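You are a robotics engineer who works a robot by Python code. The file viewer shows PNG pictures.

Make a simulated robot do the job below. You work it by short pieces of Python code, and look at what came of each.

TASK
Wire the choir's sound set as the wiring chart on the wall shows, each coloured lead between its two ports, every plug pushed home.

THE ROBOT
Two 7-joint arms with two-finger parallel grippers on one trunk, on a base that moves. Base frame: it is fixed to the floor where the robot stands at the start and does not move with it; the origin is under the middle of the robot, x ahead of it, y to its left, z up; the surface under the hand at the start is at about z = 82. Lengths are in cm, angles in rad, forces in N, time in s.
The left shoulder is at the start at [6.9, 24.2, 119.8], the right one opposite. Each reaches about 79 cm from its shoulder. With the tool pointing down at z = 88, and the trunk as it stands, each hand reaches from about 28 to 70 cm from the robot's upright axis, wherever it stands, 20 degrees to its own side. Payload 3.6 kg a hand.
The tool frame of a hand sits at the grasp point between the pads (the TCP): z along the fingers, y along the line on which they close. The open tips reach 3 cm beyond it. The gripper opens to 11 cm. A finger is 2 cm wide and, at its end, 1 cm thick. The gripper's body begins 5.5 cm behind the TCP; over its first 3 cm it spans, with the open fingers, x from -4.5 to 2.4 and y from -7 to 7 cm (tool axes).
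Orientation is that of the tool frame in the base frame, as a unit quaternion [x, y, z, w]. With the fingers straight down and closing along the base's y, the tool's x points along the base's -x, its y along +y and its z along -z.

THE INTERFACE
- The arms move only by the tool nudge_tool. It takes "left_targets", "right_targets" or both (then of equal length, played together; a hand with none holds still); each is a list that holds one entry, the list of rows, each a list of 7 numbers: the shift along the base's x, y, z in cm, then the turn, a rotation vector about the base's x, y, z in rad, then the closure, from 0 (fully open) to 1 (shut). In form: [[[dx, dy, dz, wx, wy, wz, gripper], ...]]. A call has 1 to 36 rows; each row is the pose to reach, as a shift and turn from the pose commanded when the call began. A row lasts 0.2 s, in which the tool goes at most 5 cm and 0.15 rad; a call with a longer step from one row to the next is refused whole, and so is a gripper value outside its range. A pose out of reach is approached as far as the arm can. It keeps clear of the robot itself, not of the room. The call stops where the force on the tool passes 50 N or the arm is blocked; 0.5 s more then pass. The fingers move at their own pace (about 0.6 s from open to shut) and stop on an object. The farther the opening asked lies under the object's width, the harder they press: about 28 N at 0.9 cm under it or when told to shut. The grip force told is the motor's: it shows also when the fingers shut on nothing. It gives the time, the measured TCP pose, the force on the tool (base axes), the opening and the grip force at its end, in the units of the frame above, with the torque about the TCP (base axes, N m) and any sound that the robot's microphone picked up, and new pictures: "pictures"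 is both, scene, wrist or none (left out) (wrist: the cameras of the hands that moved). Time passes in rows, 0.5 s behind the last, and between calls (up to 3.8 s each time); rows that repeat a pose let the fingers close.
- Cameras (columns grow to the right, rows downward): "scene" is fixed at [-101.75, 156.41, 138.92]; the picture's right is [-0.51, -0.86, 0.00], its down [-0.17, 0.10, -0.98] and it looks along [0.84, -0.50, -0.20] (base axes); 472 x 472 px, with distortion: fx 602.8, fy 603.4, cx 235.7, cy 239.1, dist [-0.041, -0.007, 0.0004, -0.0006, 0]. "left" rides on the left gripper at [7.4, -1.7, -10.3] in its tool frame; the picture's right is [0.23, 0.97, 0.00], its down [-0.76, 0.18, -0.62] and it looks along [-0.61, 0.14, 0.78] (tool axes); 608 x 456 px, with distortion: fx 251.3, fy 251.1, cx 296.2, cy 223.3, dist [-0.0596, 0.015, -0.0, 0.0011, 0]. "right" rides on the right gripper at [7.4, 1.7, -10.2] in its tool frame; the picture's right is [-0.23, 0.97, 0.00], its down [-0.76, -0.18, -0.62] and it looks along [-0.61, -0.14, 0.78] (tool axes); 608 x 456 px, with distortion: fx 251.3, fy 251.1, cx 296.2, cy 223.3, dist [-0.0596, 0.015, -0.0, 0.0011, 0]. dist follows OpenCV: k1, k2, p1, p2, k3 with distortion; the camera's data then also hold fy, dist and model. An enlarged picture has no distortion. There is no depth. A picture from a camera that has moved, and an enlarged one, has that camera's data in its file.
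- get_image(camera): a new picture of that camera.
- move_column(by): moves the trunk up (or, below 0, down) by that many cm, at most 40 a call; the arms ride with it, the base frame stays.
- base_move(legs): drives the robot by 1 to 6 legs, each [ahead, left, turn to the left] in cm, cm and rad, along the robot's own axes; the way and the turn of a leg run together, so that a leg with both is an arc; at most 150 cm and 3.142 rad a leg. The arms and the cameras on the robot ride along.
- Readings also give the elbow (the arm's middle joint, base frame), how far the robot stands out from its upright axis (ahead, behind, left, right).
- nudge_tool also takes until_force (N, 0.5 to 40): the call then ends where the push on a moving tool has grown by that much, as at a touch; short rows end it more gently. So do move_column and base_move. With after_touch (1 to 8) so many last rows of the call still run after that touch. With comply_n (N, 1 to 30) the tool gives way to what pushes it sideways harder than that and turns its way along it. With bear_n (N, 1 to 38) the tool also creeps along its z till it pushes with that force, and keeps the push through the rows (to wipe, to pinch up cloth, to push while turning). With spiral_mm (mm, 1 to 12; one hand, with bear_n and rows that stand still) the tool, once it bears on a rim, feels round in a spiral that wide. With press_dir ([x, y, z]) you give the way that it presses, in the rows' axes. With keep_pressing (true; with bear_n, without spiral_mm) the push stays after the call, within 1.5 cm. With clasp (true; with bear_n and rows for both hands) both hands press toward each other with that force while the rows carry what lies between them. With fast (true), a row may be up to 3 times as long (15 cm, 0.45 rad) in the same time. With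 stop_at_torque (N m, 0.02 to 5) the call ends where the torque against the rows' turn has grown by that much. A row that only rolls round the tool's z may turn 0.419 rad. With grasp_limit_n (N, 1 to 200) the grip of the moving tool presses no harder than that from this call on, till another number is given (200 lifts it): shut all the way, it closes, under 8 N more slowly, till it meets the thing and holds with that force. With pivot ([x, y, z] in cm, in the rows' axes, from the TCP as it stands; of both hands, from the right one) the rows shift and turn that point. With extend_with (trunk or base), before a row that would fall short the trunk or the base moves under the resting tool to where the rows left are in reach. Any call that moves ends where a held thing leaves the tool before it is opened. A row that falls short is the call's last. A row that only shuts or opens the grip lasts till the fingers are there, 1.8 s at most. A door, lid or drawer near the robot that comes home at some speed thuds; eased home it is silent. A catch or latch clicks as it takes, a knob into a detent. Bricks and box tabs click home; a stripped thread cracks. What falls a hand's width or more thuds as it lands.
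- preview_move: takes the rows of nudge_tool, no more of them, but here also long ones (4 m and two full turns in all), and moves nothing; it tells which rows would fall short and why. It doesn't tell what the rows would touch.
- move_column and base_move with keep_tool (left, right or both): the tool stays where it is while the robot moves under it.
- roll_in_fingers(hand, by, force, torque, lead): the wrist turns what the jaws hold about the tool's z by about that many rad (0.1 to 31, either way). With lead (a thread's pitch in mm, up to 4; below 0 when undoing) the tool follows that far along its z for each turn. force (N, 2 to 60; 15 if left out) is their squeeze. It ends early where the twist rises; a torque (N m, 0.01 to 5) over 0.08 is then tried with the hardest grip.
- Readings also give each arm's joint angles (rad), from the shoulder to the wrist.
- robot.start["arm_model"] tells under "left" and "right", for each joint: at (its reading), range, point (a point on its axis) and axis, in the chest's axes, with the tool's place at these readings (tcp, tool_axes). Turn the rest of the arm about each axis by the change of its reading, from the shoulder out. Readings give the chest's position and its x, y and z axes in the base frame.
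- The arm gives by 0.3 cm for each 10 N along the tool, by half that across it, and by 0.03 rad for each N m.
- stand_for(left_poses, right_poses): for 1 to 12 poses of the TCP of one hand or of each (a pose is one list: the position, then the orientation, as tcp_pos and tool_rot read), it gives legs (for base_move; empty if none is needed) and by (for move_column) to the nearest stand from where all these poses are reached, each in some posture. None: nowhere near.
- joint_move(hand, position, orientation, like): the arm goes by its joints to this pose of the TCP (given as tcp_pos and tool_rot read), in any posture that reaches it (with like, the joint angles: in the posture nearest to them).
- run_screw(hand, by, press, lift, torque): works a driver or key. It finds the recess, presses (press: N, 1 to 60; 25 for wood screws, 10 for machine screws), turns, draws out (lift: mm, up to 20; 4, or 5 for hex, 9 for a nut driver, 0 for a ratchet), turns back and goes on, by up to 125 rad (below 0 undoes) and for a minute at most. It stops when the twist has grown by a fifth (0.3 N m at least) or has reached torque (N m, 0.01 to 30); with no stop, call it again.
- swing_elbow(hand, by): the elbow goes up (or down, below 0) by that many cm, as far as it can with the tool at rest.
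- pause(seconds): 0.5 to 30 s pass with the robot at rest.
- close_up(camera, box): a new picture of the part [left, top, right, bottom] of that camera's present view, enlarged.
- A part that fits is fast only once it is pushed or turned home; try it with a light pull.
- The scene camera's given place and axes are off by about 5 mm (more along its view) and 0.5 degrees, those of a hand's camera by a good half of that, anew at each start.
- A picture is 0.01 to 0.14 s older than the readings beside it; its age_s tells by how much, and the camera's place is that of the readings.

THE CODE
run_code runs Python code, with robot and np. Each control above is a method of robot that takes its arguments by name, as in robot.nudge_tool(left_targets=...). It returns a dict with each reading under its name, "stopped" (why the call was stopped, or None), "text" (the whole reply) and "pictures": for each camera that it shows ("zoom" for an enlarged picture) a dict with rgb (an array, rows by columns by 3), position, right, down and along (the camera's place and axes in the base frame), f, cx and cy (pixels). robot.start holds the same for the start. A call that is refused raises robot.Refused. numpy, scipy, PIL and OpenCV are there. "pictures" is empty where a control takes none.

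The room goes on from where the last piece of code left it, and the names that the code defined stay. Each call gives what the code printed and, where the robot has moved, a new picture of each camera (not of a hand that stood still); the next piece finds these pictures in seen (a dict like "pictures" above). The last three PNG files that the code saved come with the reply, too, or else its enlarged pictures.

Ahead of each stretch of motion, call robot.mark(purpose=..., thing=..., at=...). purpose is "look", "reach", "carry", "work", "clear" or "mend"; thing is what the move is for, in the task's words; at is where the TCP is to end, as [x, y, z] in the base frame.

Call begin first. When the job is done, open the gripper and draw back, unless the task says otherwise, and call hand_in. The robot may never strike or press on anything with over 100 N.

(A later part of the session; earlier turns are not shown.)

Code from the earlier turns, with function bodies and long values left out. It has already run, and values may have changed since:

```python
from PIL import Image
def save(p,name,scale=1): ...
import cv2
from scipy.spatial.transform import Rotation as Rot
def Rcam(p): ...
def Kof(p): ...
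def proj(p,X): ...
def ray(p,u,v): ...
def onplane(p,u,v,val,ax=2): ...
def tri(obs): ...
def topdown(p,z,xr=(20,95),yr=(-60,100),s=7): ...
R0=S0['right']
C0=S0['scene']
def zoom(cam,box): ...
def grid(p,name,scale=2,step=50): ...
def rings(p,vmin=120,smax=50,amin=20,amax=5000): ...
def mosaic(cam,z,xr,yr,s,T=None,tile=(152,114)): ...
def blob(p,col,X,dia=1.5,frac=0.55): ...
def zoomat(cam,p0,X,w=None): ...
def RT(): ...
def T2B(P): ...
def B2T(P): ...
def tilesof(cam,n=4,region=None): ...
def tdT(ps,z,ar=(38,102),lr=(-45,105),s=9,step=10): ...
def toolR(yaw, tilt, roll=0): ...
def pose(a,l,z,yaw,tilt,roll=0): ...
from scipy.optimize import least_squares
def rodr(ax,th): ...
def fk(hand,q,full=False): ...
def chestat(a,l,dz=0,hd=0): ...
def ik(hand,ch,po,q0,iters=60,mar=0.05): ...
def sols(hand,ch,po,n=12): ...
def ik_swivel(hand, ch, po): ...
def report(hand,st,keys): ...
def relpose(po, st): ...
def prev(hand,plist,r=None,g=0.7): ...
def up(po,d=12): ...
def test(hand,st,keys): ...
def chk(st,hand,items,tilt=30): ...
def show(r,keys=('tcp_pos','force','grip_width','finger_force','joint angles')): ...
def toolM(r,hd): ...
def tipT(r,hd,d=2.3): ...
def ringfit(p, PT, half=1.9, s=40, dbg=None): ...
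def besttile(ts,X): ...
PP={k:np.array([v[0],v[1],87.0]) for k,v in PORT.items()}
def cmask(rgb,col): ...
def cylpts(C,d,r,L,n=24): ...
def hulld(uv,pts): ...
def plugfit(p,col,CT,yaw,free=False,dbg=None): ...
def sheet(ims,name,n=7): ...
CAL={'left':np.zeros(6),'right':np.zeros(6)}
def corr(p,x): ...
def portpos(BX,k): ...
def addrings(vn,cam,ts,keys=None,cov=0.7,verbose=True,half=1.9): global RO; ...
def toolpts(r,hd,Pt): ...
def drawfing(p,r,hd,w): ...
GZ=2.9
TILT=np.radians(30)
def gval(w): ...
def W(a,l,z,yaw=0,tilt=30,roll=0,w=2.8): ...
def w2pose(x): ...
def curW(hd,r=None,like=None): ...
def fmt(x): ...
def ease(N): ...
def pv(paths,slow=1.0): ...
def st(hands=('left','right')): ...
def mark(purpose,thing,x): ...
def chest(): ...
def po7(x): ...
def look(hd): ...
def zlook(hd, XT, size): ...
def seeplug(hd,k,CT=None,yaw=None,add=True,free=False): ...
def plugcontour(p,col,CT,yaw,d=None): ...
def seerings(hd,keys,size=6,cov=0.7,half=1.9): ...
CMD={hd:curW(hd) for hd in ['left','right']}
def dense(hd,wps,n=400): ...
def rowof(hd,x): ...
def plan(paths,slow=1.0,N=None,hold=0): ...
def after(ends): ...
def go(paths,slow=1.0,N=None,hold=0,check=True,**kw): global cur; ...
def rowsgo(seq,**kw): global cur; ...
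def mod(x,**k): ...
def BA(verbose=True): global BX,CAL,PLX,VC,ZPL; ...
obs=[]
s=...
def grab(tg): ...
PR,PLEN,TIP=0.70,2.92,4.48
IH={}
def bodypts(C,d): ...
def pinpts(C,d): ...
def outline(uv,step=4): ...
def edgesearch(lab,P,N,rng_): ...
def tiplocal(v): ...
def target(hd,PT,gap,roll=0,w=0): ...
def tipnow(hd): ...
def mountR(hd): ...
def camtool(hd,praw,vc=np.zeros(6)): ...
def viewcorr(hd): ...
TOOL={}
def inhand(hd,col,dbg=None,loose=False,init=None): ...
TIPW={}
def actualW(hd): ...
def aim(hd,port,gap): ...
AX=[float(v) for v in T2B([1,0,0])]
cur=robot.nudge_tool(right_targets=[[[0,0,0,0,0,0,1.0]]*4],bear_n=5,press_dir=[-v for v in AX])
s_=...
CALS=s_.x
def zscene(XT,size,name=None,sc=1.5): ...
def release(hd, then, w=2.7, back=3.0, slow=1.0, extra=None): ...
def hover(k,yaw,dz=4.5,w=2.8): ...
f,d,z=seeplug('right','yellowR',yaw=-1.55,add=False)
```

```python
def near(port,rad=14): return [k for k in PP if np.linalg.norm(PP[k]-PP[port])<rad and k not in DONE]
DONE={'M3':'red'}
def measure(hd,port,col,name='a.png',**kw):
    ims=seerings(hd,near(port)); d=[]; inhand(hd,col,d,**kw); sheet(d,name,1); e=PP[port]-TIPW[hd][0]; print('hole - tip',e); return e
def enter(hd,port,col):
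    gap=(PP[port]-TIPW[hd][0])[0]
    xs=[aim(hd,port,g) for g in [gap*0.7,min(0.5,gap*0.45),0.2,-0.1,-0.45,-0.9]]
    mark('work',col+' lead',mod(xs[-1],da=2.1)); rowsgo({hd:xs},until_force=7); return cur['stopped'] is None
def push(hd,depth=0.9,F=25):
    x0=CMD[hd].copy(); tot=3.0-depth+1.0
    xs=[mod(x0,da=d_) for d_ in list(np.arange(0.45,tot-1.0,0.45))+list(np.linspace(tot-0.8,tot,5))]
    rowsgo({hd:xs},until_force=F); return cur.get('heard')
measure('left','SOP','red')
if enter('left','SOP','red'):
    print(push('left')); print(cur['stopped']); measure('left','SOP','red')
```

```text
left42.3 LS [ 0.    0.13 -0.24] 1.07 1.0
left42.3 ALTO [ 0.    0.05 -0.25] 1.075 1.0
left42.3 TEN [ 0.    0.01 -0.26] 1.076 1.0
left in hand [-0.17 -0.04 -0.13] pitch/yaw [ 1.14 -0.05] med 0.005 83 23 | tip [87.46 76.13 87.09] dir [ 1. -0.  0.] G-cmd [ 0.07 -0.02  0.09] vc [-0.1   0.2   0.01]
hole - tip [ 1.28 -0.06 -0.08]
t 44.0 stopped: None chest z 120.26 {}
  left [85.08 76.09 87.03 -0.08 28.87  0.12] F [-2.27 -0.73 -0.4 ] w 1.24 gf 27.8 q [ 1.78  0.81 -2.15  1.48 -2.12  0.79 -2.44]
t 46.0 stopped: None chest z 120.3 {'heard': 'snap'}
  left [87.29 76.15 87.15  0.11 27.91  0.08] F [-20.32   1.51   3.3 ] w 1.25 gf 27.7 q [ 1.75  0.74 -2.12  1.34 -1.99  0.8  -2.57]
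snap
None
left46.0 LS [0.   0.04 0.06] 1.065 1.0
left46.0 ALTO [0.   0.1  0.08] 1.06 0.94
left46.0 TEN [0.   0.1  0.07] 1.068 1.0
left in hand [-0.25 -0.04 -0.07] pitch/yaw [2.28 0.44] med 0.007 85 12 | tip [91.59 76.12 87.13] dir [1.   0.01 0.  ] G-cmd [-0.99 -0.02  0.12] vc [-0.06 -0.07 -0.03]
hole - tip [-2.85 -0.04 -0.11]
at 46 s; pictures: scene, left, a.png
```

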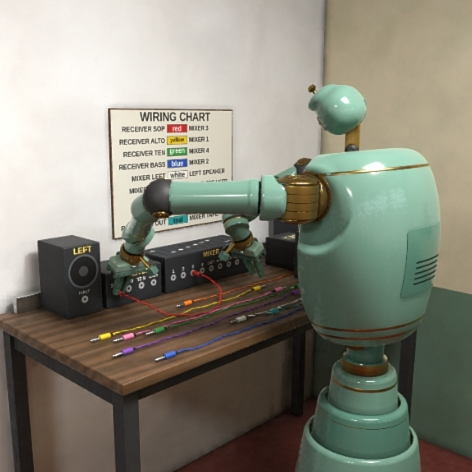

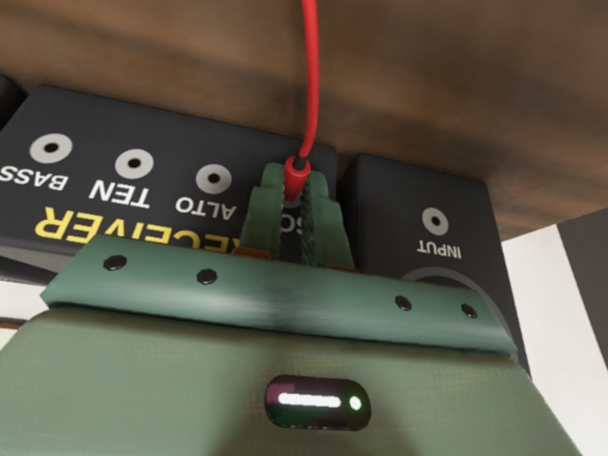

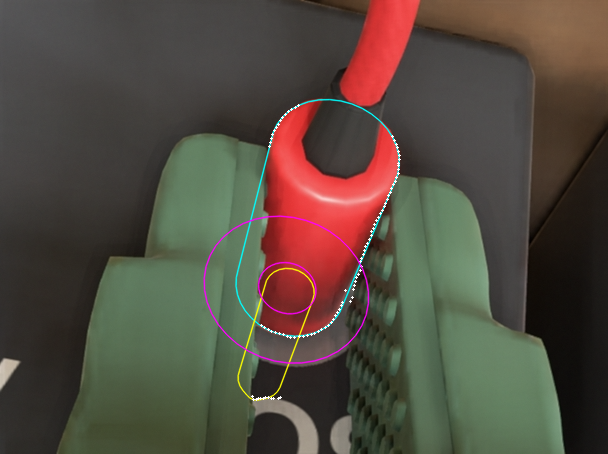

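```python
def tug(hd,N=5):
    F=-B2T(cur[hd+'_force'])[0]; a0=curW(hd)[0]; x0=CMD[hd].copy(); d_=(max(F,0)+N)*0.047
    rowsgo({hd:[mod(x0,da=-d_*0.5),mod(x0,da=-d_),mod(x0,da=-d_)]})
    F=B2T(cur[hd+'_force'])[0]; mv=curW(hd)[0]-a0; print('pull',F.round(1),'moved',mv.round(2)); return F>2 and mv>-0.45
if tug('left'):
    DONE['SOP']='red'; mark('clear','red lead',hover('yellowL',92))
    release('left',[W(78,83,95,35),hover('yellowL',92)])
    zscene(PP['ALTO'],20,'b.png')
    f,d,z=seeplug('left','yellowL',yaw=1.6,add=False); YL=f; sheet([d],'a.png',1)
    Image.fromarray(tdT([corr(p,CALS) for p in tilesof('scene',5,(0,220,330,400))],82.3,ar=(42,92),lr=(10,105),s=10)).save('c.png')
```

```text
t 46.7 stopped: None chest z 120.28 {}
  left [87.27 76.15 87.16 -0.05 29.25  0.18] F [ 4.1   3.23 -1.2 ] w 1.24 gf 28.2 q [ 1.76  0.76 -2.13  1.38 -2.06  0.78 -2.5 ]
pull 4.1 moved -0.02
t 51.6 stopped: None chest z 120.27 {}
  left [69.16 93.7  87.21 91.98 30.14 -0.27] F [ 0.13  0.48 -0.5 ] w 2.7 gf 0.1 q [ 1.85  1.04 -2.23  1.64 -2.46  1.63 -1.31]
yellowL seen [69.31 93.71 82.76] yaw 91.3 rms 0.011 [] expected [69.29 93.85 82.76]
at 52 s; pictures: scene, left, b.png, a.png, c.png
```

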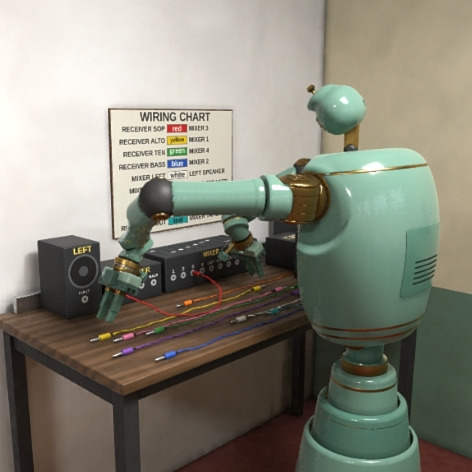

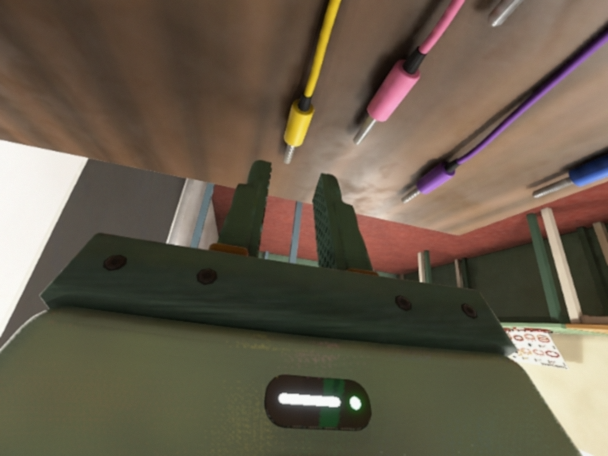

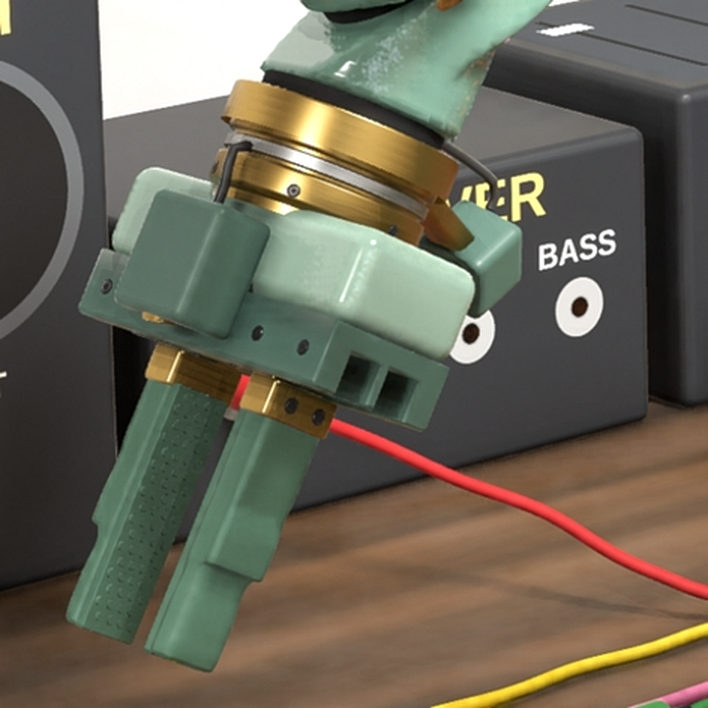

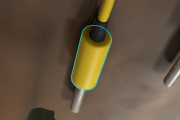

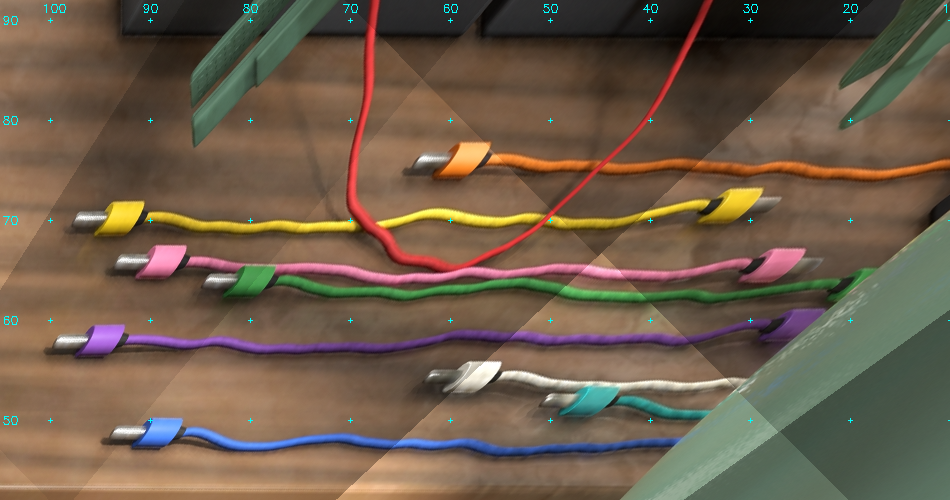

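```python
def graspW(hd,f,along=0.15,side=0.0,w=None):
    p=robot.get_image(camera=hd)['pictures'][hd]; P,R=camtool(hd,p); G=B2T(P+GZ*R[:,2])
    e=Rot.from_matrix(RT().T@R@np.diag([-1,1,-1.])).as_euler('ZXY')
    x=CMD[hd].copy(); u=np.array([np.cos(f['yaw']),np.sin(f['yaw'])]); y=np.array([-u[1],u[0]])
    x[:2]+=f['X'][:2]-G[:2]-along*u+(side+0.05)*y
    x[2]+=82.72-np.mean([G[2],curW(hd)[2],CMD[hd][2]]); x[3]+=f['yaw']-e[0]; x[4]+=TILT-(e[2]*-1); x[5]-=e[1]
    if w: x[6]=w
    return x
YR,_,_=seeplug('right','yellowR',yaw=-1.55,add=False)
xr=graspW('right',YR); xl=graspW('left',YL); print(fmt(xr),fmt(xl))
mark('reach','yellow lead',xr); grab({'right':xr,'left':xl})
d=[]; inhand('right','yellow',d); inhand('left','yellow',d); sheet(d,'a.png',2)
pr_=target('right',PP['M1'],1.2,20); pl_=target('left',PP['ALTO'],1.2,-8)
P1={'right':[mod(CMD['right'],z=86,da=-2,dl=0.3),W(59,35,91,-85,w=0),W(60,39,100,-65,30,5,0)],'left':[mod(CMD['left'],z=86,da=-2,dl=-0.3),W(58,92,91,85,w=0),W(60,88,100,65,30,-3,0)]}
pv(P1)
pv({'right':P1['right']+[W(73,49,100,-20,30,15,0),mod(pr_,da=-3,dz=3),pr_],'left':P1['left']+[W(73,76,100,20,30,-8,0),mod(pl_,da=-3,dz=3),pl_]})
```

```text
yellowR seen [70.51 33.12 82.76] yaw -88.8 rms 0.013 [] expected [70.6  33.11 82.76]
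[ 70.85  33.41  82.54 -88.32  30.04   0.09   2.8 ] [69.47 93.58 82.72 91.25 29.92  0.28  2.8 ]
t 53.5 stopped: None chest z 120.27 {}
  right [ 70.51  33.33  82.76 -88.83  29.88  -0.1 ] F [ 0.47 -0.54 -0.4 ] w 1.27 gf 28.1 q [ 1.68 -0.01 -2.18  1.31 -2.13  1.79 -0.81]
  left [69.23 93.44 82.59 91.24 29.71  0.5 ] F [-0.07  0.12  0.4 ] w 1.24 gf 27.9 q [ 1.72  0.99 -2.21  1.55 -2.44  1.52 -1.25]
right in hand [ 0.19 -0.04  0.14] pitch/yaw [0.81 0.13] med 0.006 56 0 | tip [70.5  28.66 82.94] dir [ 0.02 -1.    0.01] G-cmd [-0.39 -0.09  0.19] vc [0. 0. 0.]
left in hand [ 1.81  0.2  -0.62] pitch/yaw [ 1.21 -0.74] med 0.01 65 26 | tip [69.06 99.78 82.04] dir [-0.01  1.    0.02] G-cmd [-0.15 -0.08 -0.14] vc [0. 0. 0.]
9 rows: every row is in reach
19 rows: every row is in reach
at 54 s; pictures: scene, right, left, a.png
```

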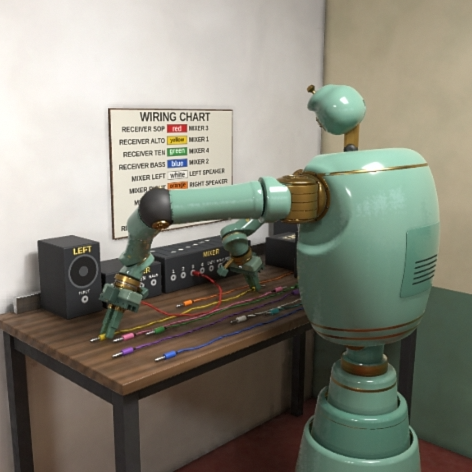

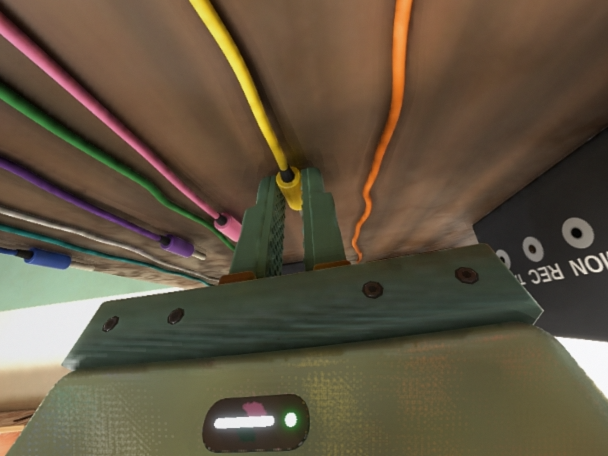

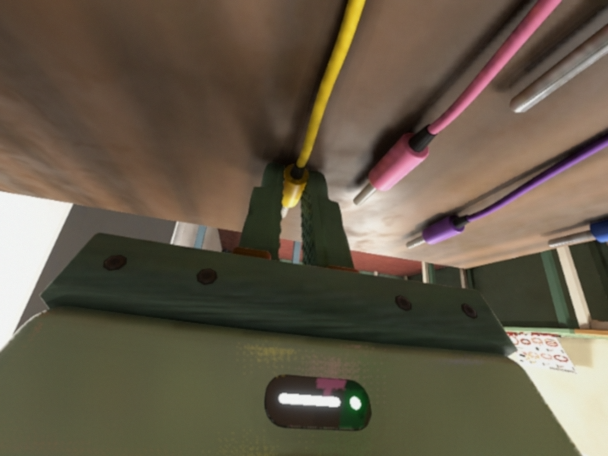

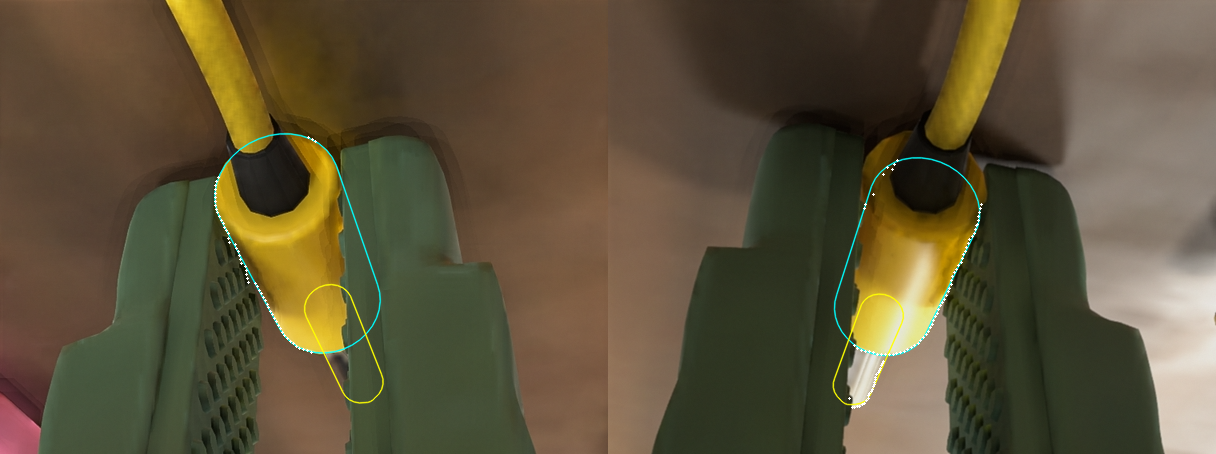

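```python
def inhand(hd,col,dbg=None,loose=False,init=None,nopin=False):
    vc=viewcorr(hd); zr=zlook(hd,curW(hd)[:3],7); z=corr(zr,CAL[hd]+vc); Pt,Rt=camtool(hd,zr,vc); tl=TILT
    U=Rt@np.array([-np.cos(tl),0,np.sin(tl)]); Y=Rt[:,1]; Z=np.cross(U,Y); G=Pt+GZ*Rt[:,2]; sc=z['f']/np.dot(G-z['position'],z['along'])
    TOOL[hd]=(B2T(G),Rt)
    sg=1 if hd=='right' else -1; hw=cur[hd+'_grip_width']/2
    fing=proj(z,Pt+np.array([[a,sg*b-0.1,c] for a in (-1,1) for b in (hw-0.14,hw+1) for c in (-2,3.05)])@Rt.T)
    def geo(v):
        d=U*np.cos(v[3])+Z*np.sin(v[3])+Y*v[4]; return G+U*v[0]+Y*v[1]+Z*v[2],d/np.linalg.norm(d)
    pr=np.array([0.12,-0.05,0.05,0.018,0]); sig=np.array([0.4,0.15,0.3,0.2,0.02] if loose else [0.3,0.04,0.15,0.04,0.005])
    lab=cv2.GaussianBlur(cv2.cvtColor(z['rgb'],cv2.COLOR_RGB2LAB).astype(np.float32),(0,0),0.7); best=None
    for v in ([np.array(init)] if init is not None else [pr+[a,0,b,0,0] for a,b in [(0,0),(0,0.2),(0,-0.2)]]):
        for rg in (12,7,4):
            C,d=geo(v); ub=proj(z,bodypts(C,d)); up_=proj(z,pinpts(C,d)); ur=proj(z,cylpts(C-d*2.6,d,0.45,2.2))
            P,N=outline(ub); ok=(hulld(fing,P)>2)&(hulld(ur,P)>0); nb=ok.sum(); Eb,gb=edgesearch(lab,P[ok],N[ok],rg); k_=(gb>6)&(hulld(fing,Eb)>0); Eb=Eb[k_]; gb=gb[k_]
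            P,N=outline(up_,2.5); ok=(hulld(fing,P)>-2)&(hulld(ub,P)>6); Ep=np.zeros((0,2))
            if ok.any() and not nopin: Ep,gp=edgesearch(lab,P[ok],N[ok],min(rg,7)); Ep=Ep[(gp>8)&(hulld(fing,Ep)>0)]
            def res(v):
                C,d=geo(v); return np.r_[hulld(proj(z,bodypts(C,d)),Eb)/sc/0.04,hulld(proj(z,pinpts(C,d)),Ep)/sc/0.06 if len(Ep) else [],(v-pr)/sig]
            s=least_squares(res,v,loss='soft_l1',f_scale=0.4); v=s.x
        score=np.sum((np.abs(s.fun[:len(Eb)])<0.35)*np.minimum(gb,30))/30/nb-0.005*np.sum(s.fun[-5:]**2)
        if best is None or score>best[0]: best=(score,v,Eb,Ep)
    score,v,Eb,Ep=best; C,d=geo(v); tip=C+d*TIP
    if dbg is not None:
        im=z['rgb'].copy()
        cv2.polylines(im,[cv2.convexHull((proj(z,bodypts(C,d))*16).astype(np.int32))],True,(0,255,255),1,cv2.LINE_AA,4)
        cv2.polylines(im,[cv2.convexHull((proj(z,pinpts(C,d))*16).astype(np.int32))],True,(255,255,0),1,cv2.LINE_AA,4)
        for u in np.vstack([Eb,Ep]).round().astype(int): cv2.circle(im,(int(u[0]),int(u[1])),1,(255,255,255),-1)
        for k,PT in PP.items():
            if np.linalg.norm(PT-B2T(tip))<7:
                an=np.linspace(0,2*np.pi,40)
                for rr in (1.06,0.37): cv2.polylines(im,[(proj(z,T2B(PT+rr*np.stack([0*an,np.cos(an),np.sin(an)],1)))*16).astype(np.int32)],True,(255,0,255),1,cv2.LINE_AA,4)
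        dbg.append(im)
    print(hd,'in hand',v[:3],'pitch/yaw',np.degrees(v[3:]),'score',round(score,2),len(Eb),len(Ep),'| tip',B2T(tip),'dir',B2T(d),'G-cmd',B2T(G)-CMD[hd][:3],'vc',vc[:3])
    IH[hd]=v; TIPW[hd]=(B2T(tip),B2T(d)); return v
inhand('right','yellow'); inhand('left','yellow')
def pre(hd,port,roll,gap=1.2):
    x=target(hd,PP[port],gap,roll); x[:3]-=0.7*(TOOL[hd][0]-CMD[hd][:3]); return x
pr_=pre('right','M1',20); pl_=pre('left','ALTO',-8)
assert abs(IH['left'][0])<0.6
mark('carry','yellow lead',pr_)
go({'right':P1['right']+[W(73,49,100,-20,30,15,0),mod(pr_,da=-3,dz=3),pr_],'left':P1['left']+[W(73,76,100,20,30,-8,0),mod(pl_,da=-3,dz=3),pl_]},slow=1.3,hold=1)
measure('right','M1','yellow','a.png'); measure('left','ALTO','yellow','b.png')
zscene([76,60,85],50,'c.png')
```

```text
right in hand [ 0.19 -0.04  0.14] pitch/yaw [0.84 0.07] score 0.81 60 0 | tip [70.5  28.66 82.94] dir [ 0.02 -1.    0.02] G-cmd [-0.39 -0.09  0.19] vc [0. 0. 0.]
left in hand [ 0.13 -0.04  0.18] pitch/yaw [ 0.76 -0.02] score 0.79 68 20 | tip [69.28 98.11 82.8 ] dir [-0.02  1.    0.01] G-cmd [-0.15 -0.08 -0.14] vc [0. 0. 0.]
t 58.9 stopped: None chest z 120.02 {}
  right [82.69 53.62 86.88 -0.24 28.84 20.02] F [ 0.54  0.06 -0.6 ] w 1.27 gf 27.7 q [ 1.65 -0.05 -2.01  1.19 -2.25  0.86 -1.68]
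  left [82.88 71.31 87.06 -0.21 29.19 -7.89] F [ 0.55 -0.25 -0.2 ] w 1.24 gf 27.9 q [ 1.7   0.87 -2.    1.62 -2.2   0.81 -2.33]
right58.9 TEN [ 0.   -0.01  0.11] 1.062 1.0
right58.9 BASS [ 0.  -0.   0.1] 1.067 1.0
right in hand [ 0.22 -0.05  0.11] pitch/yaw [ 1.73 -0.03] score 0.96 60 0 | tip [87.38 53.46 87.08] dir [ 1.   -0.01  0.01] G-cmd [-0.4  -0.14  0.18] vc [-0.05 -0.07  0.01]
hole - tip [ 1.29  0.11 -0.07]
left58.9 TEN [0.   0.08 0.04] 1.067 1.0
left58.9 BASS [0.   0.07 0.03] 1.071 1.0
left in hand [ 0.21 -0.02  0.13] pitch/yaw [1.43 0.3 ] score 0.85 68 14 | tip [87.67 71.31 87.24] dir [1.   0.01 0.01] G-cmd [-0.04 -0.05  0.13] vc [-0.05 -0.05  0.  ]
hole - tip [ 1.06 -0.04 -0.23]
at 59 s; pictures: scene, right, left, a.png, b.png, c.png
```

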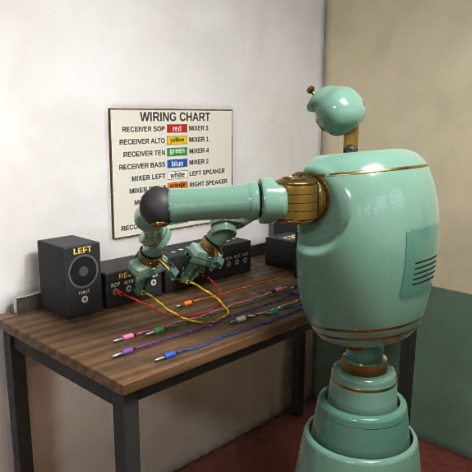

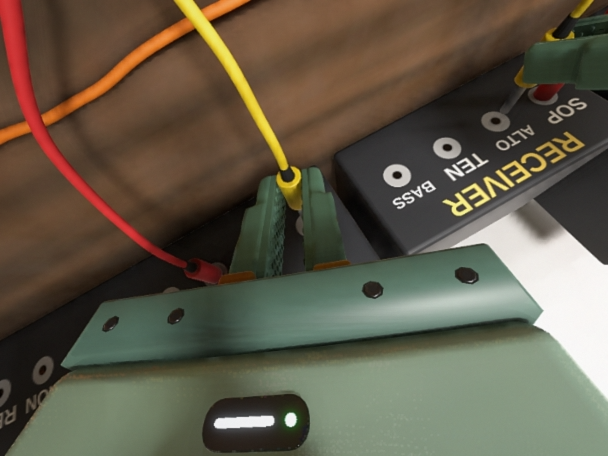

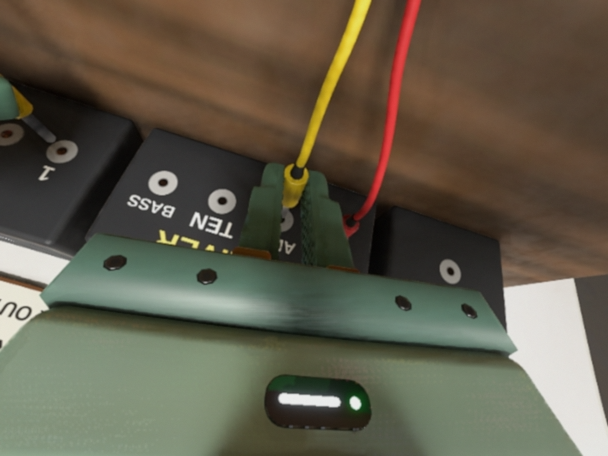

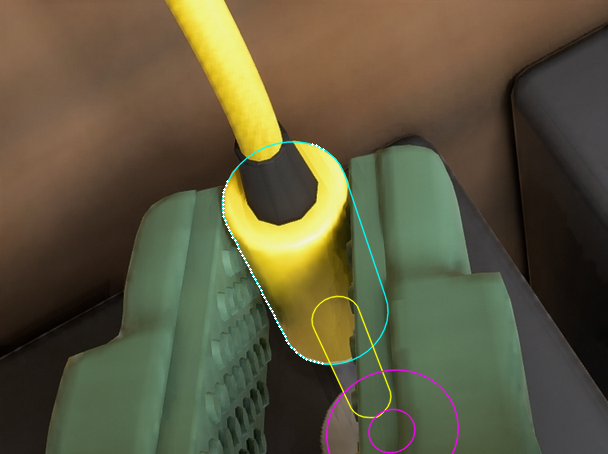

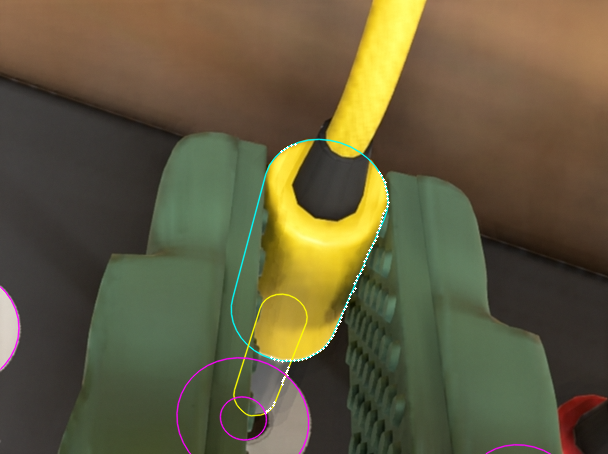

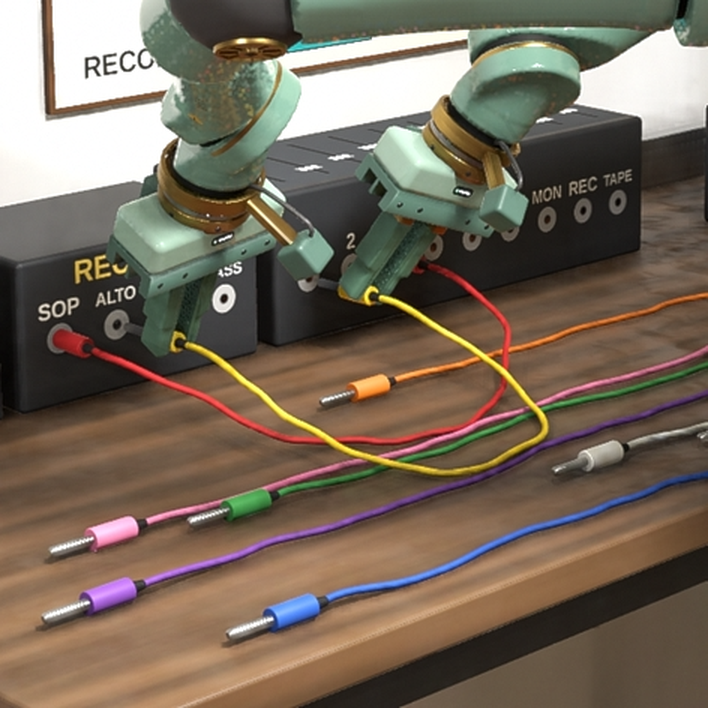

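```python
def plugin(hd,port,col):
    if not enter(hd,port,col): print('STOPPED ON THE WAY IN'); return False
    snd=push(hd); 
    if snd is None or 'snap' not in str(snd): print('NO SNAP'); return False
    ok=tug(hd)
    if ok: DONE[port]=col
    return ok
ok=plugin('right','M1','yellow'); print(ok)
if ok:
    x=W(73,27,107,-50); mark('clear','yellow lead',x)
    release('right',[W(78,45,98,-15,30,10),x])
    measure('left','ALTO','yellow','b.png')
    zscene([86,60,85],30,'c.png')
```

```text
t 60.8 stopped: stopped in row 6 (right hand): the force on the tool changed by as much as was asked; the commanded pose now lies on the row's line, as far along as the tool got chest z 120.02 {}
  right [84.3  53.65 87.03  0.1  28.47 20.23] F [0.62 0.76 2.7 ] w 1.27 gf 28.6 q [ 1.63 -0.06 -2.    1.1  -2.17  0.83 -1.79]
STOPPED ON THE WAY IN
False
at 61 s; pictures: scene, right
```

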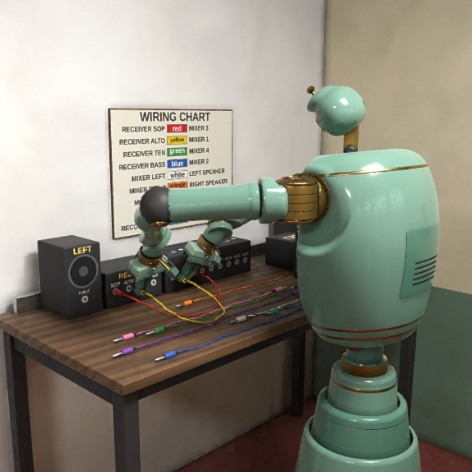

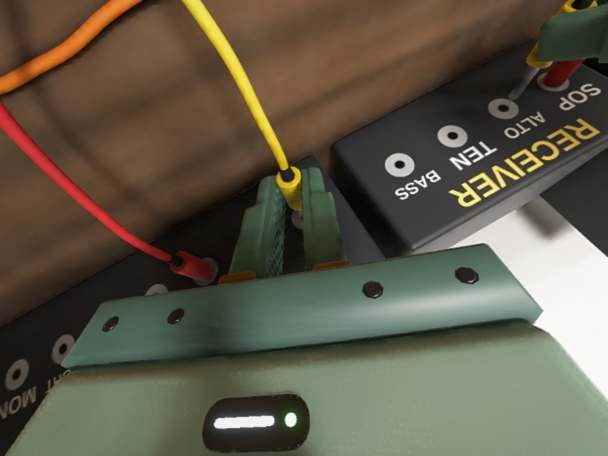

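```python
measure('right','M1','yellow','a.png',nopin=True)
save(zlook('left',PP['M1']-[1,0,0],6),'b.png'); zscene(PP['M1'],10,'c.png'); print(cur['text'])
```

```text
right60.8 TEN [0.   0.12 0.05] 1.065 1.0
right60.8 BASS [0.   0.12 0.02] 1.069 1.0
right in hand [ 0.21 -0.05  0.12] pitch/yaw [ 1.69 -0.01] score 0.98 61 0 | tip [88.88 53.46 87.11] dir [1. 0. 0.] G-cmd [-0.12 -0.11 -0.02] vc [-0.1   0.02  0.04]
hole - tip [-0.21  0.11 -0.1 ]
time: 60.8
left_tcp_pos: [59.65, 90.63, 89.58]
left_tool_rot: [-0.144, 0.955, -0.033, 0.258]
left_force: [-0.1, 0.6, 0.4]
left_torque: [0.01, 0.02, -0.04]
left_grip_width: 1.24
left_finger_force: 28.2
left_joint angles: [1.696, 0.873, -2.0, 1.623, -2.204, 0.817, -2.332]
left_elbow: [25.61, 100.01, 118.34]
right_tcp_pos: [66.06, 72.77, 89.42]
right_tool_rot: [-0.085, 0.951, 0.201, 0.217]
right_force: [0.4, 0.9, 2.7]
right_torque: [0.12, -0.21, 0.02]
right_grip_width: 1.27
right_finger_force: 28.6
right_joint angles: [1.63, -0.061, -1.995, 1.1, -2.168, 0.831, -1.794]
right_elbow: [52.33, 38.57, 116.27]
right joints allow a turn about the tool's z of: [5.236, -1.396]
trunk travel left (down, up): [-31.3, 45.0]
robot x, y, heading: [10.75, 47.43, 0.276]
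stands out: [62.6, 30.2, 53.9, 30.1]
chest position: [15.39, 48.71, 120.02]
chest axes: [[0.9522, 0.2736, -0.136], [-0.2762, 0.9611, -0.0002], [0.1306, 0.0378, 0.9907]]
stopped in row 6 (right hand): the force on the tool changed by as much as was asked; the commanded pose now lies on the row's line, as far along as the tool got
at 61 s; pictures: a.png, b.png, c.png
```

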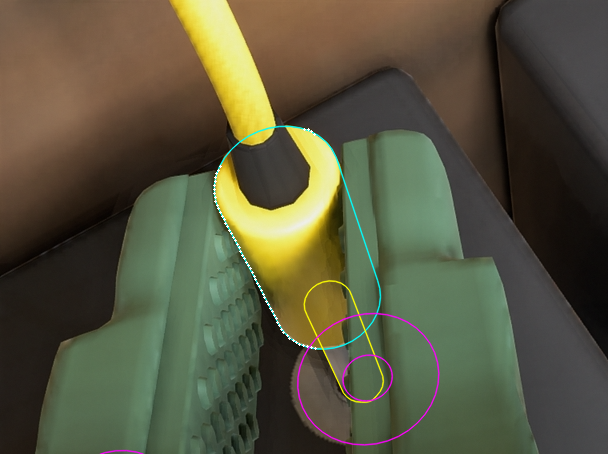

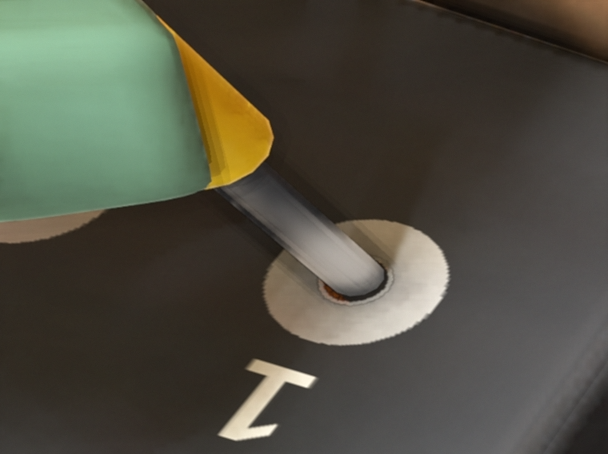

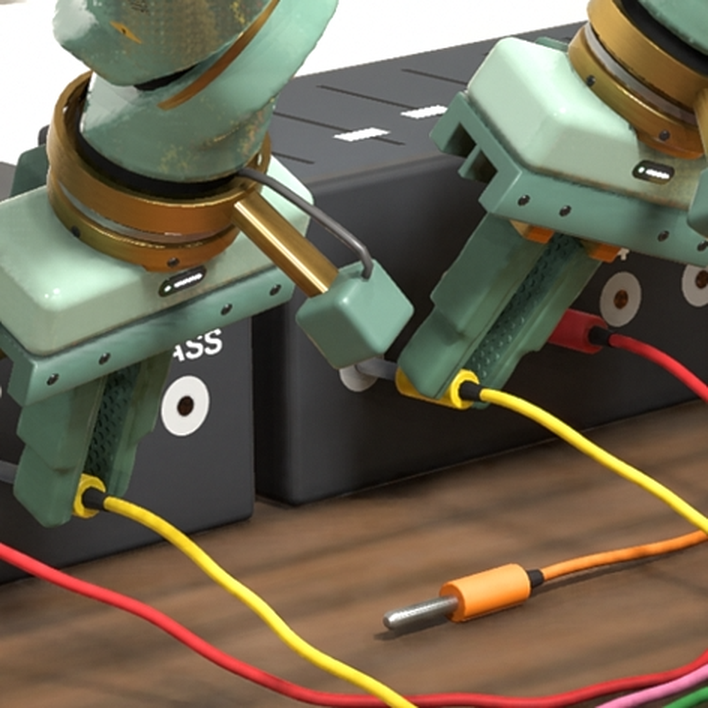

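```python
BIAS=np.array([0,-0.02,0.14])
def aim(hd,port,gap):
    act=actualW(hd); off=act-CMD[hd]
    x=target(hd,PP[port]+BIAS,gap,np.degrees(act[5])); return x-off
x0=mod(CMD['right'],dz=0.15,dl=0.03)
rowsgo({'right':[x0,mod(x0,da=0.3),mod(x0,da=0.7)]},until_force=8)
if cur['stopped'] is None:
    snd=push('right'); print(snd)
    if snd and 'snap' in snd and tug('right'):
        DONE['M1']='yellow'
        x=W(73,27,107,-50); mark('clear','yellow lead',x)
        release('right',[W(78,45,98,-15,30,10),x])
        measure('left','ALTO','yellow','b.png')
        zscene([86,60,85],30,'c.png')
```

```text
t 62.1 stopped: None chest z 120.01 {}
  right [84.83 53.61 87.03 -0.04 27.93 20.16] F [-0.03 -0.1  -0.4 ] w 1.27 gf 27.9 q [ 1.62 -0.07 -1.99  1.06 -2.13  0.83 -1.84]
t 64.4 stopped: None chest z 119.97 {'heard': 'snap'}
  right [87.05 53.72 87.06 -0.29 26.71 19.72] F [-18.66  -2.26  -3.5 ] w 1.27 gf 28.0 q [ 1.58 -0.13 -1.94  0.85 -1.98  0.83 -2.08]
snap
t 65.1 stopped: None chest z 120.09 {}
  right [86.97 53.66 86.99 -0.25 27.64 20.02] F [ 3.44  0.82 -4.1 ] w 1.27 gf 27.6 q [ 1.59 -0.12 -1.96  0.9  -2.02  0.82 -2.01]
pull 3.4 moved -0.08
t 68.6 stopped: None chest z 119.97 {}
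  right [ 72.79  26.73 106.95 -50.29  29.52  -0.42] F [-0.58 -0.98  0.5 ] w 2.84 gf 0.1 q [ 2.37  0.34 -2.16  1.89 -1.98  1.71 -1.42]
left68.6 TEN [0.   0.08 0.05] 1.066 1.0
left68.6 BASS [0.   0.07 0.04] 1.072 1.0
left in hand [ 0.22 -0.02  0.12] pitch/yaw [1.59 0.14] score 0.87 68 9 | tip [87.68 71.31 87.25] dir [1.   0.   0.01] G-cmd [-0.04 -0.04  0.13] vc [-0.05 -0.05  0.  ]
hole - tip [ 1.04 -0.04 -0.23]
at 69 s; pictures: scene, right, b.png, c.png
```

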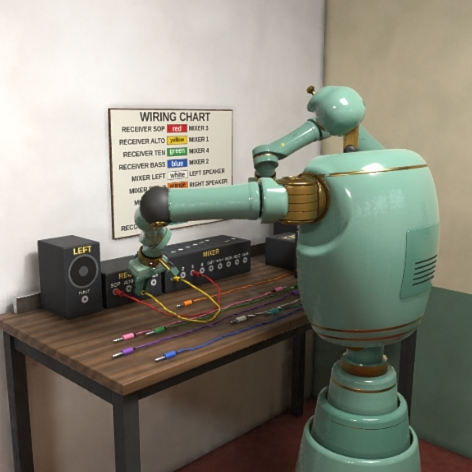

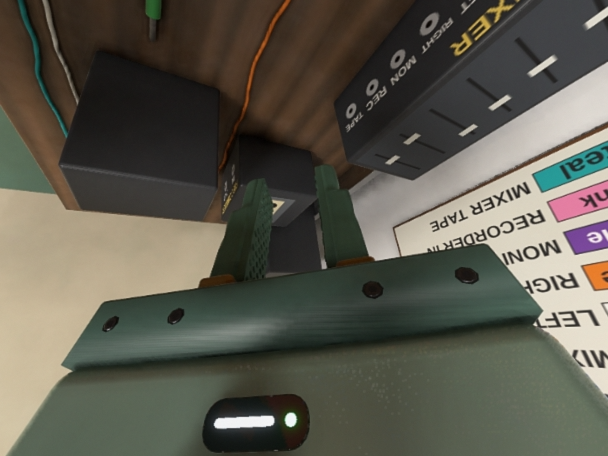

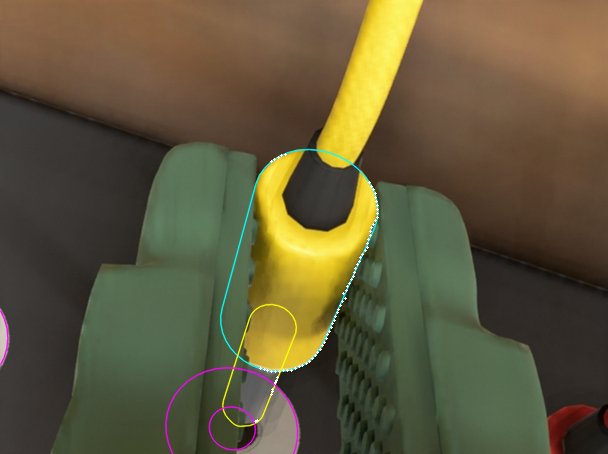

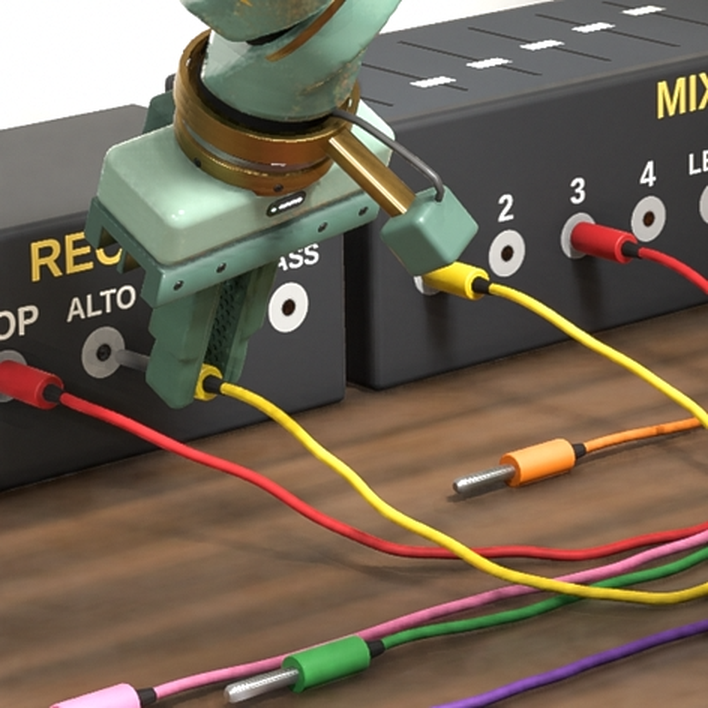

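```python
BIAS=np.array([0,-0.02,0.1])
ok=plugin('left','ALTO','yellow'); print(ok)
if ok:
    x=W(73,68,103,55); mark('clear','yellow lead',x)
    release('left',[W(78,71,97,15,30,-4),x])
    zscene([84,62,85],36,'c.png')
    Image.fromarray(tdT([corr(p,CALS) for p in tilesof('scene',5,(0,220,330,400))],82.3,ar=(42,92),lr=(10,105),s=10)).save('a.png')
```

```text
t 70.3 stopped: None chest z 119.98 {}
  left [84.67 71.29 87.05 -0.01 28.5  -7.72] F [-0.5   0.45  0.3 ] w 1.24 gf 27.4 q [ 1.69  0.82 -1.99  1.52 -2.11  0.81 -2.42]
t 72.3 stopped: None chest z 120.03 {'heard': 'snap'}
  left [86.77 71.39 86.98  0.14 27.53 -7.73] F [-20.89   0.95   2.7 ] w 1.22 gf 27.9 q [ 1.67  0.75 -1.97  1.37 -1.98  0.81 -2.55]
t 73.1 stopped: None chest z 120.02 {}
  left [86.93 71.4  86.8  -0.   28.39 -7.71] F [ 2.07  0.37 -1.6 ] w 1.22 gf 28.0 q [ 1.67  0.76 -1.97  1.41 -2.02  0.8  -2.51]
pull 2.1 moved 0.15
True
t 77.1 stopped: None chest z 120.03 {}
  left [ 72.75  67.93 103.09  54.44  29.93   0.19] F [-0.45 -0.5   0.  ] w 2.73 gf 0.0 q [ 2.13  0.64 -2.01  1.97 -2.38  1.94 -1.56]
at 77 s; pictures: scene, left, c.png, a.png
```

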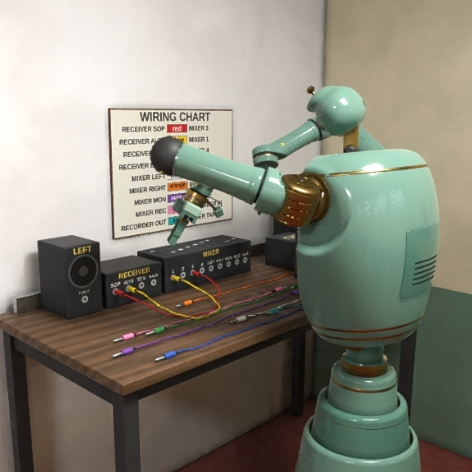

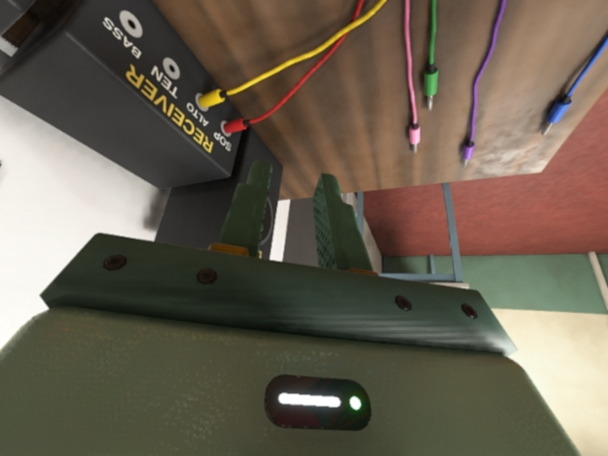

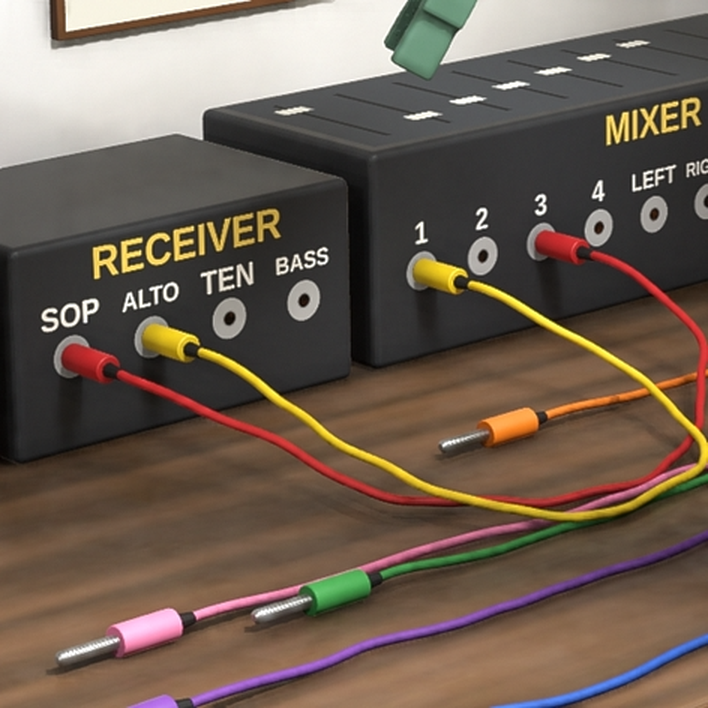

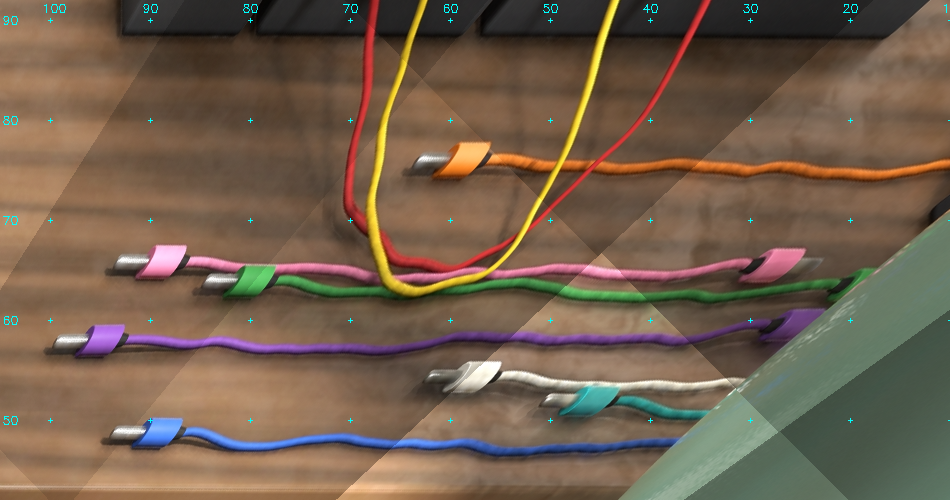

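```python
for u,v in [(140,8),(180,70),(212,120)]: print('wall foot',B2T(onplane(corr(R0,CAL['right']),u,v,0)))
def basenow(): return B2T([*cur['robot x, y, heading'][:2],0])
def pvat(paths,a,l,dz=0,label=''):
    b=basenow(); sh=np.array([b[0]-a,b[1]-l,-dz,0,0,0,0])
    o={hd+'_targets':[[rowof(hd,x+sh) for x in xs]] for hd,xs in paths.items()}
    print(label,(a,l,dz),robot.preview_move(**o)['text'])
PP['RS']=np.array([88.6,-19.5,87.0])
for l in (28,25,22):
    R_=[W(72,-12,107,-60),W(75.6,-25,88,-72),W(75.6,-25,82.7,-72),W(74,-26,100,-72),W(72,-28,120,-72),W(76,-22,100,-25),W(82.7,-19.5,87,0),W(87.5,-19.5,87,0),W(78,-19,100,-10),W(72,10,108,-60),W(64.6,29,88,-90),W(64.6,29,82.7,-90),W(58,29,95,-85),W(68,15,108,-60),W(71,-3,106,-20,30,15),W(70.9,-0.5,87,0,30,38),W(75.5,-0.5,87,0,30,38)]
    pvat({'right':R_},23,l,label='right')
    L_=[W(75,40,95,80),W(75,37,82.7,90),W(76,36,92,45),W(82.7,32,87,0),W(87.5,32,87,0),W(78,40,100,20),W(65,89,88,90),W(65,89,82.7,90),W(58,88,95,85),W(66,60,106,60),W(76,30,100,10,30,-10),W(82.7,23.4,87,0,30,-15),W(87.5,23.4,87,0,30,-15),W(87.5,19.1,87,0,30,-20)]
    pvat({'left':L_},23,l,label='left')
```

```text
wall foot [ -3.1  -52.14   0.  ]
wall foot [ 22.22 -53.71   0.  ]
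wall foot [ 47.57 -55.43   0.  ]
right (23, 28, 0) right hand would fall short: row 8, 11, 12, 13 (row 8: joint 7 at its end (1 is at the shoulder); short by 1.4 cm and 0.0 rad; another posture of the arm reaches the last pose; with extend_with the robot looks for a place from which the rows are in reach)
left (23, 28, 0) every row is in reach
right (23, 25, 0) right hand would fall short: row 11, 12, 13 (row 11: the arm would meet the other arm; short by 10.6 cm and 0.192 rad; another posture of the arm reaches the last pose; with extend_with the robot looks for a place from which the rows are in reach)
left (23, 25, 0) every row is in reach
right (23, 22, 0) right hand would fall short: row 11, 12, 13, 14 (row 11: the arm would meet the other arm; short by 14.0 cm and 0.262 rad; another posture of the arm reaches the last pose; with extend_with the robot looks for a place from which the rows are in reach)
left (23, 22, 0) every row is in reach
at 77 s; pictures: scene
```

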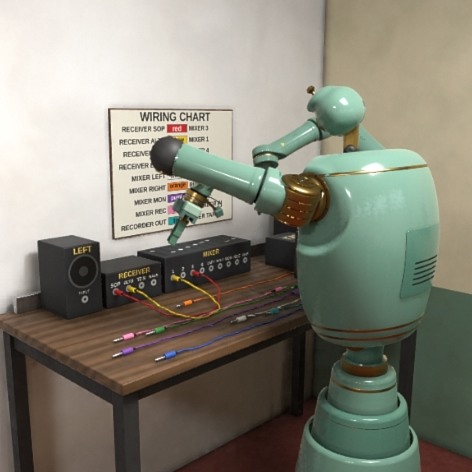

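```python
def drive(a,l,**kw):
    global cur
    b0=np.array(cur['robot x, y, heading']); dv=T2B([a,l,0])-[b0[0],b0[1],0]; dv=Rot.from_rotvec([0,0,-b0[2]]).apply(dv)
    cur=robot.base_move(legs=[[float(dv[0]),float(dv[1]),0.0]],**kw); b1=np.array(cur['robot x, y, heading'])
    for hd in CMD:
        x=CMD[hd]; P=Rot.from_rotvec([0,0,b1[2]-b0[2]]).apply(T2B(x[:3])-[b0[0],b0[1],0])+[b1[0],b1[1],0]; x[:3]=B2T(P); x[3]+=b1[2]-b0[2]
    print('base',basenow(),b1[2]); st()
xh=W(PLX['orangeR'][0],PLX['orangeR'][1],87.3,-72,w=3.2)
mark('reach','orange lead',xh)
drive(23,25.5)
go({'right':[W(73,-10,105,-60,w=3.2),W(75,-23,95,-71,w=3.2),xh]})
f,d,z=seeplug('right','orangeR',add=False); OR_=f; sheet([d],'a.png',1)
ims=seerings('right',['RS'],size=12,half=3); 
if ims: sheet(ims,'b.png',1)
```

```text
base [22.82 26.09  0.  ] 0.28
t 79.0 stopped: None chest z 119.96 {}
  left [ 72.94  50.83 103.23  54.44  29.93   0.19] F [ 0.58 -0.16 -0.3 ] w 2.73 gf 0.0 q [ 2.13  0.64 -2.01  1.97 -2.38  1.94 -1.56]
  right [ 72.95   9.51 107.03 -50.19  29.52  -0.45] F [ 1.08 -0.61 -0.1 ] w 2.84 gf 0.0 q [ 2.37  0.34 -2.16  1.88 -1.98  1.72 -1.43]
t 81.9 stopped: None chest z 119.87 {}
  right [ 75.77 -25.64  87.15 -72.53  29.68  -0.45] F [ 0.07 -0.12  0.5 ] w 3.18 gf 0.0 q [ 1.87  1.01 -2.25  1.51 -2.39  1.4  -1.57]
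orangeR seen [ 75.75 -24.81  82.76] yaw -89.8 rms 0.022 [] expected [ 75.8  -24.96  82.76]
right81.9 RS [ 0.    0.02 -0.45] 1.149 1.0
at 82 s; pictures: scene, right, left, a.png, b.png
```

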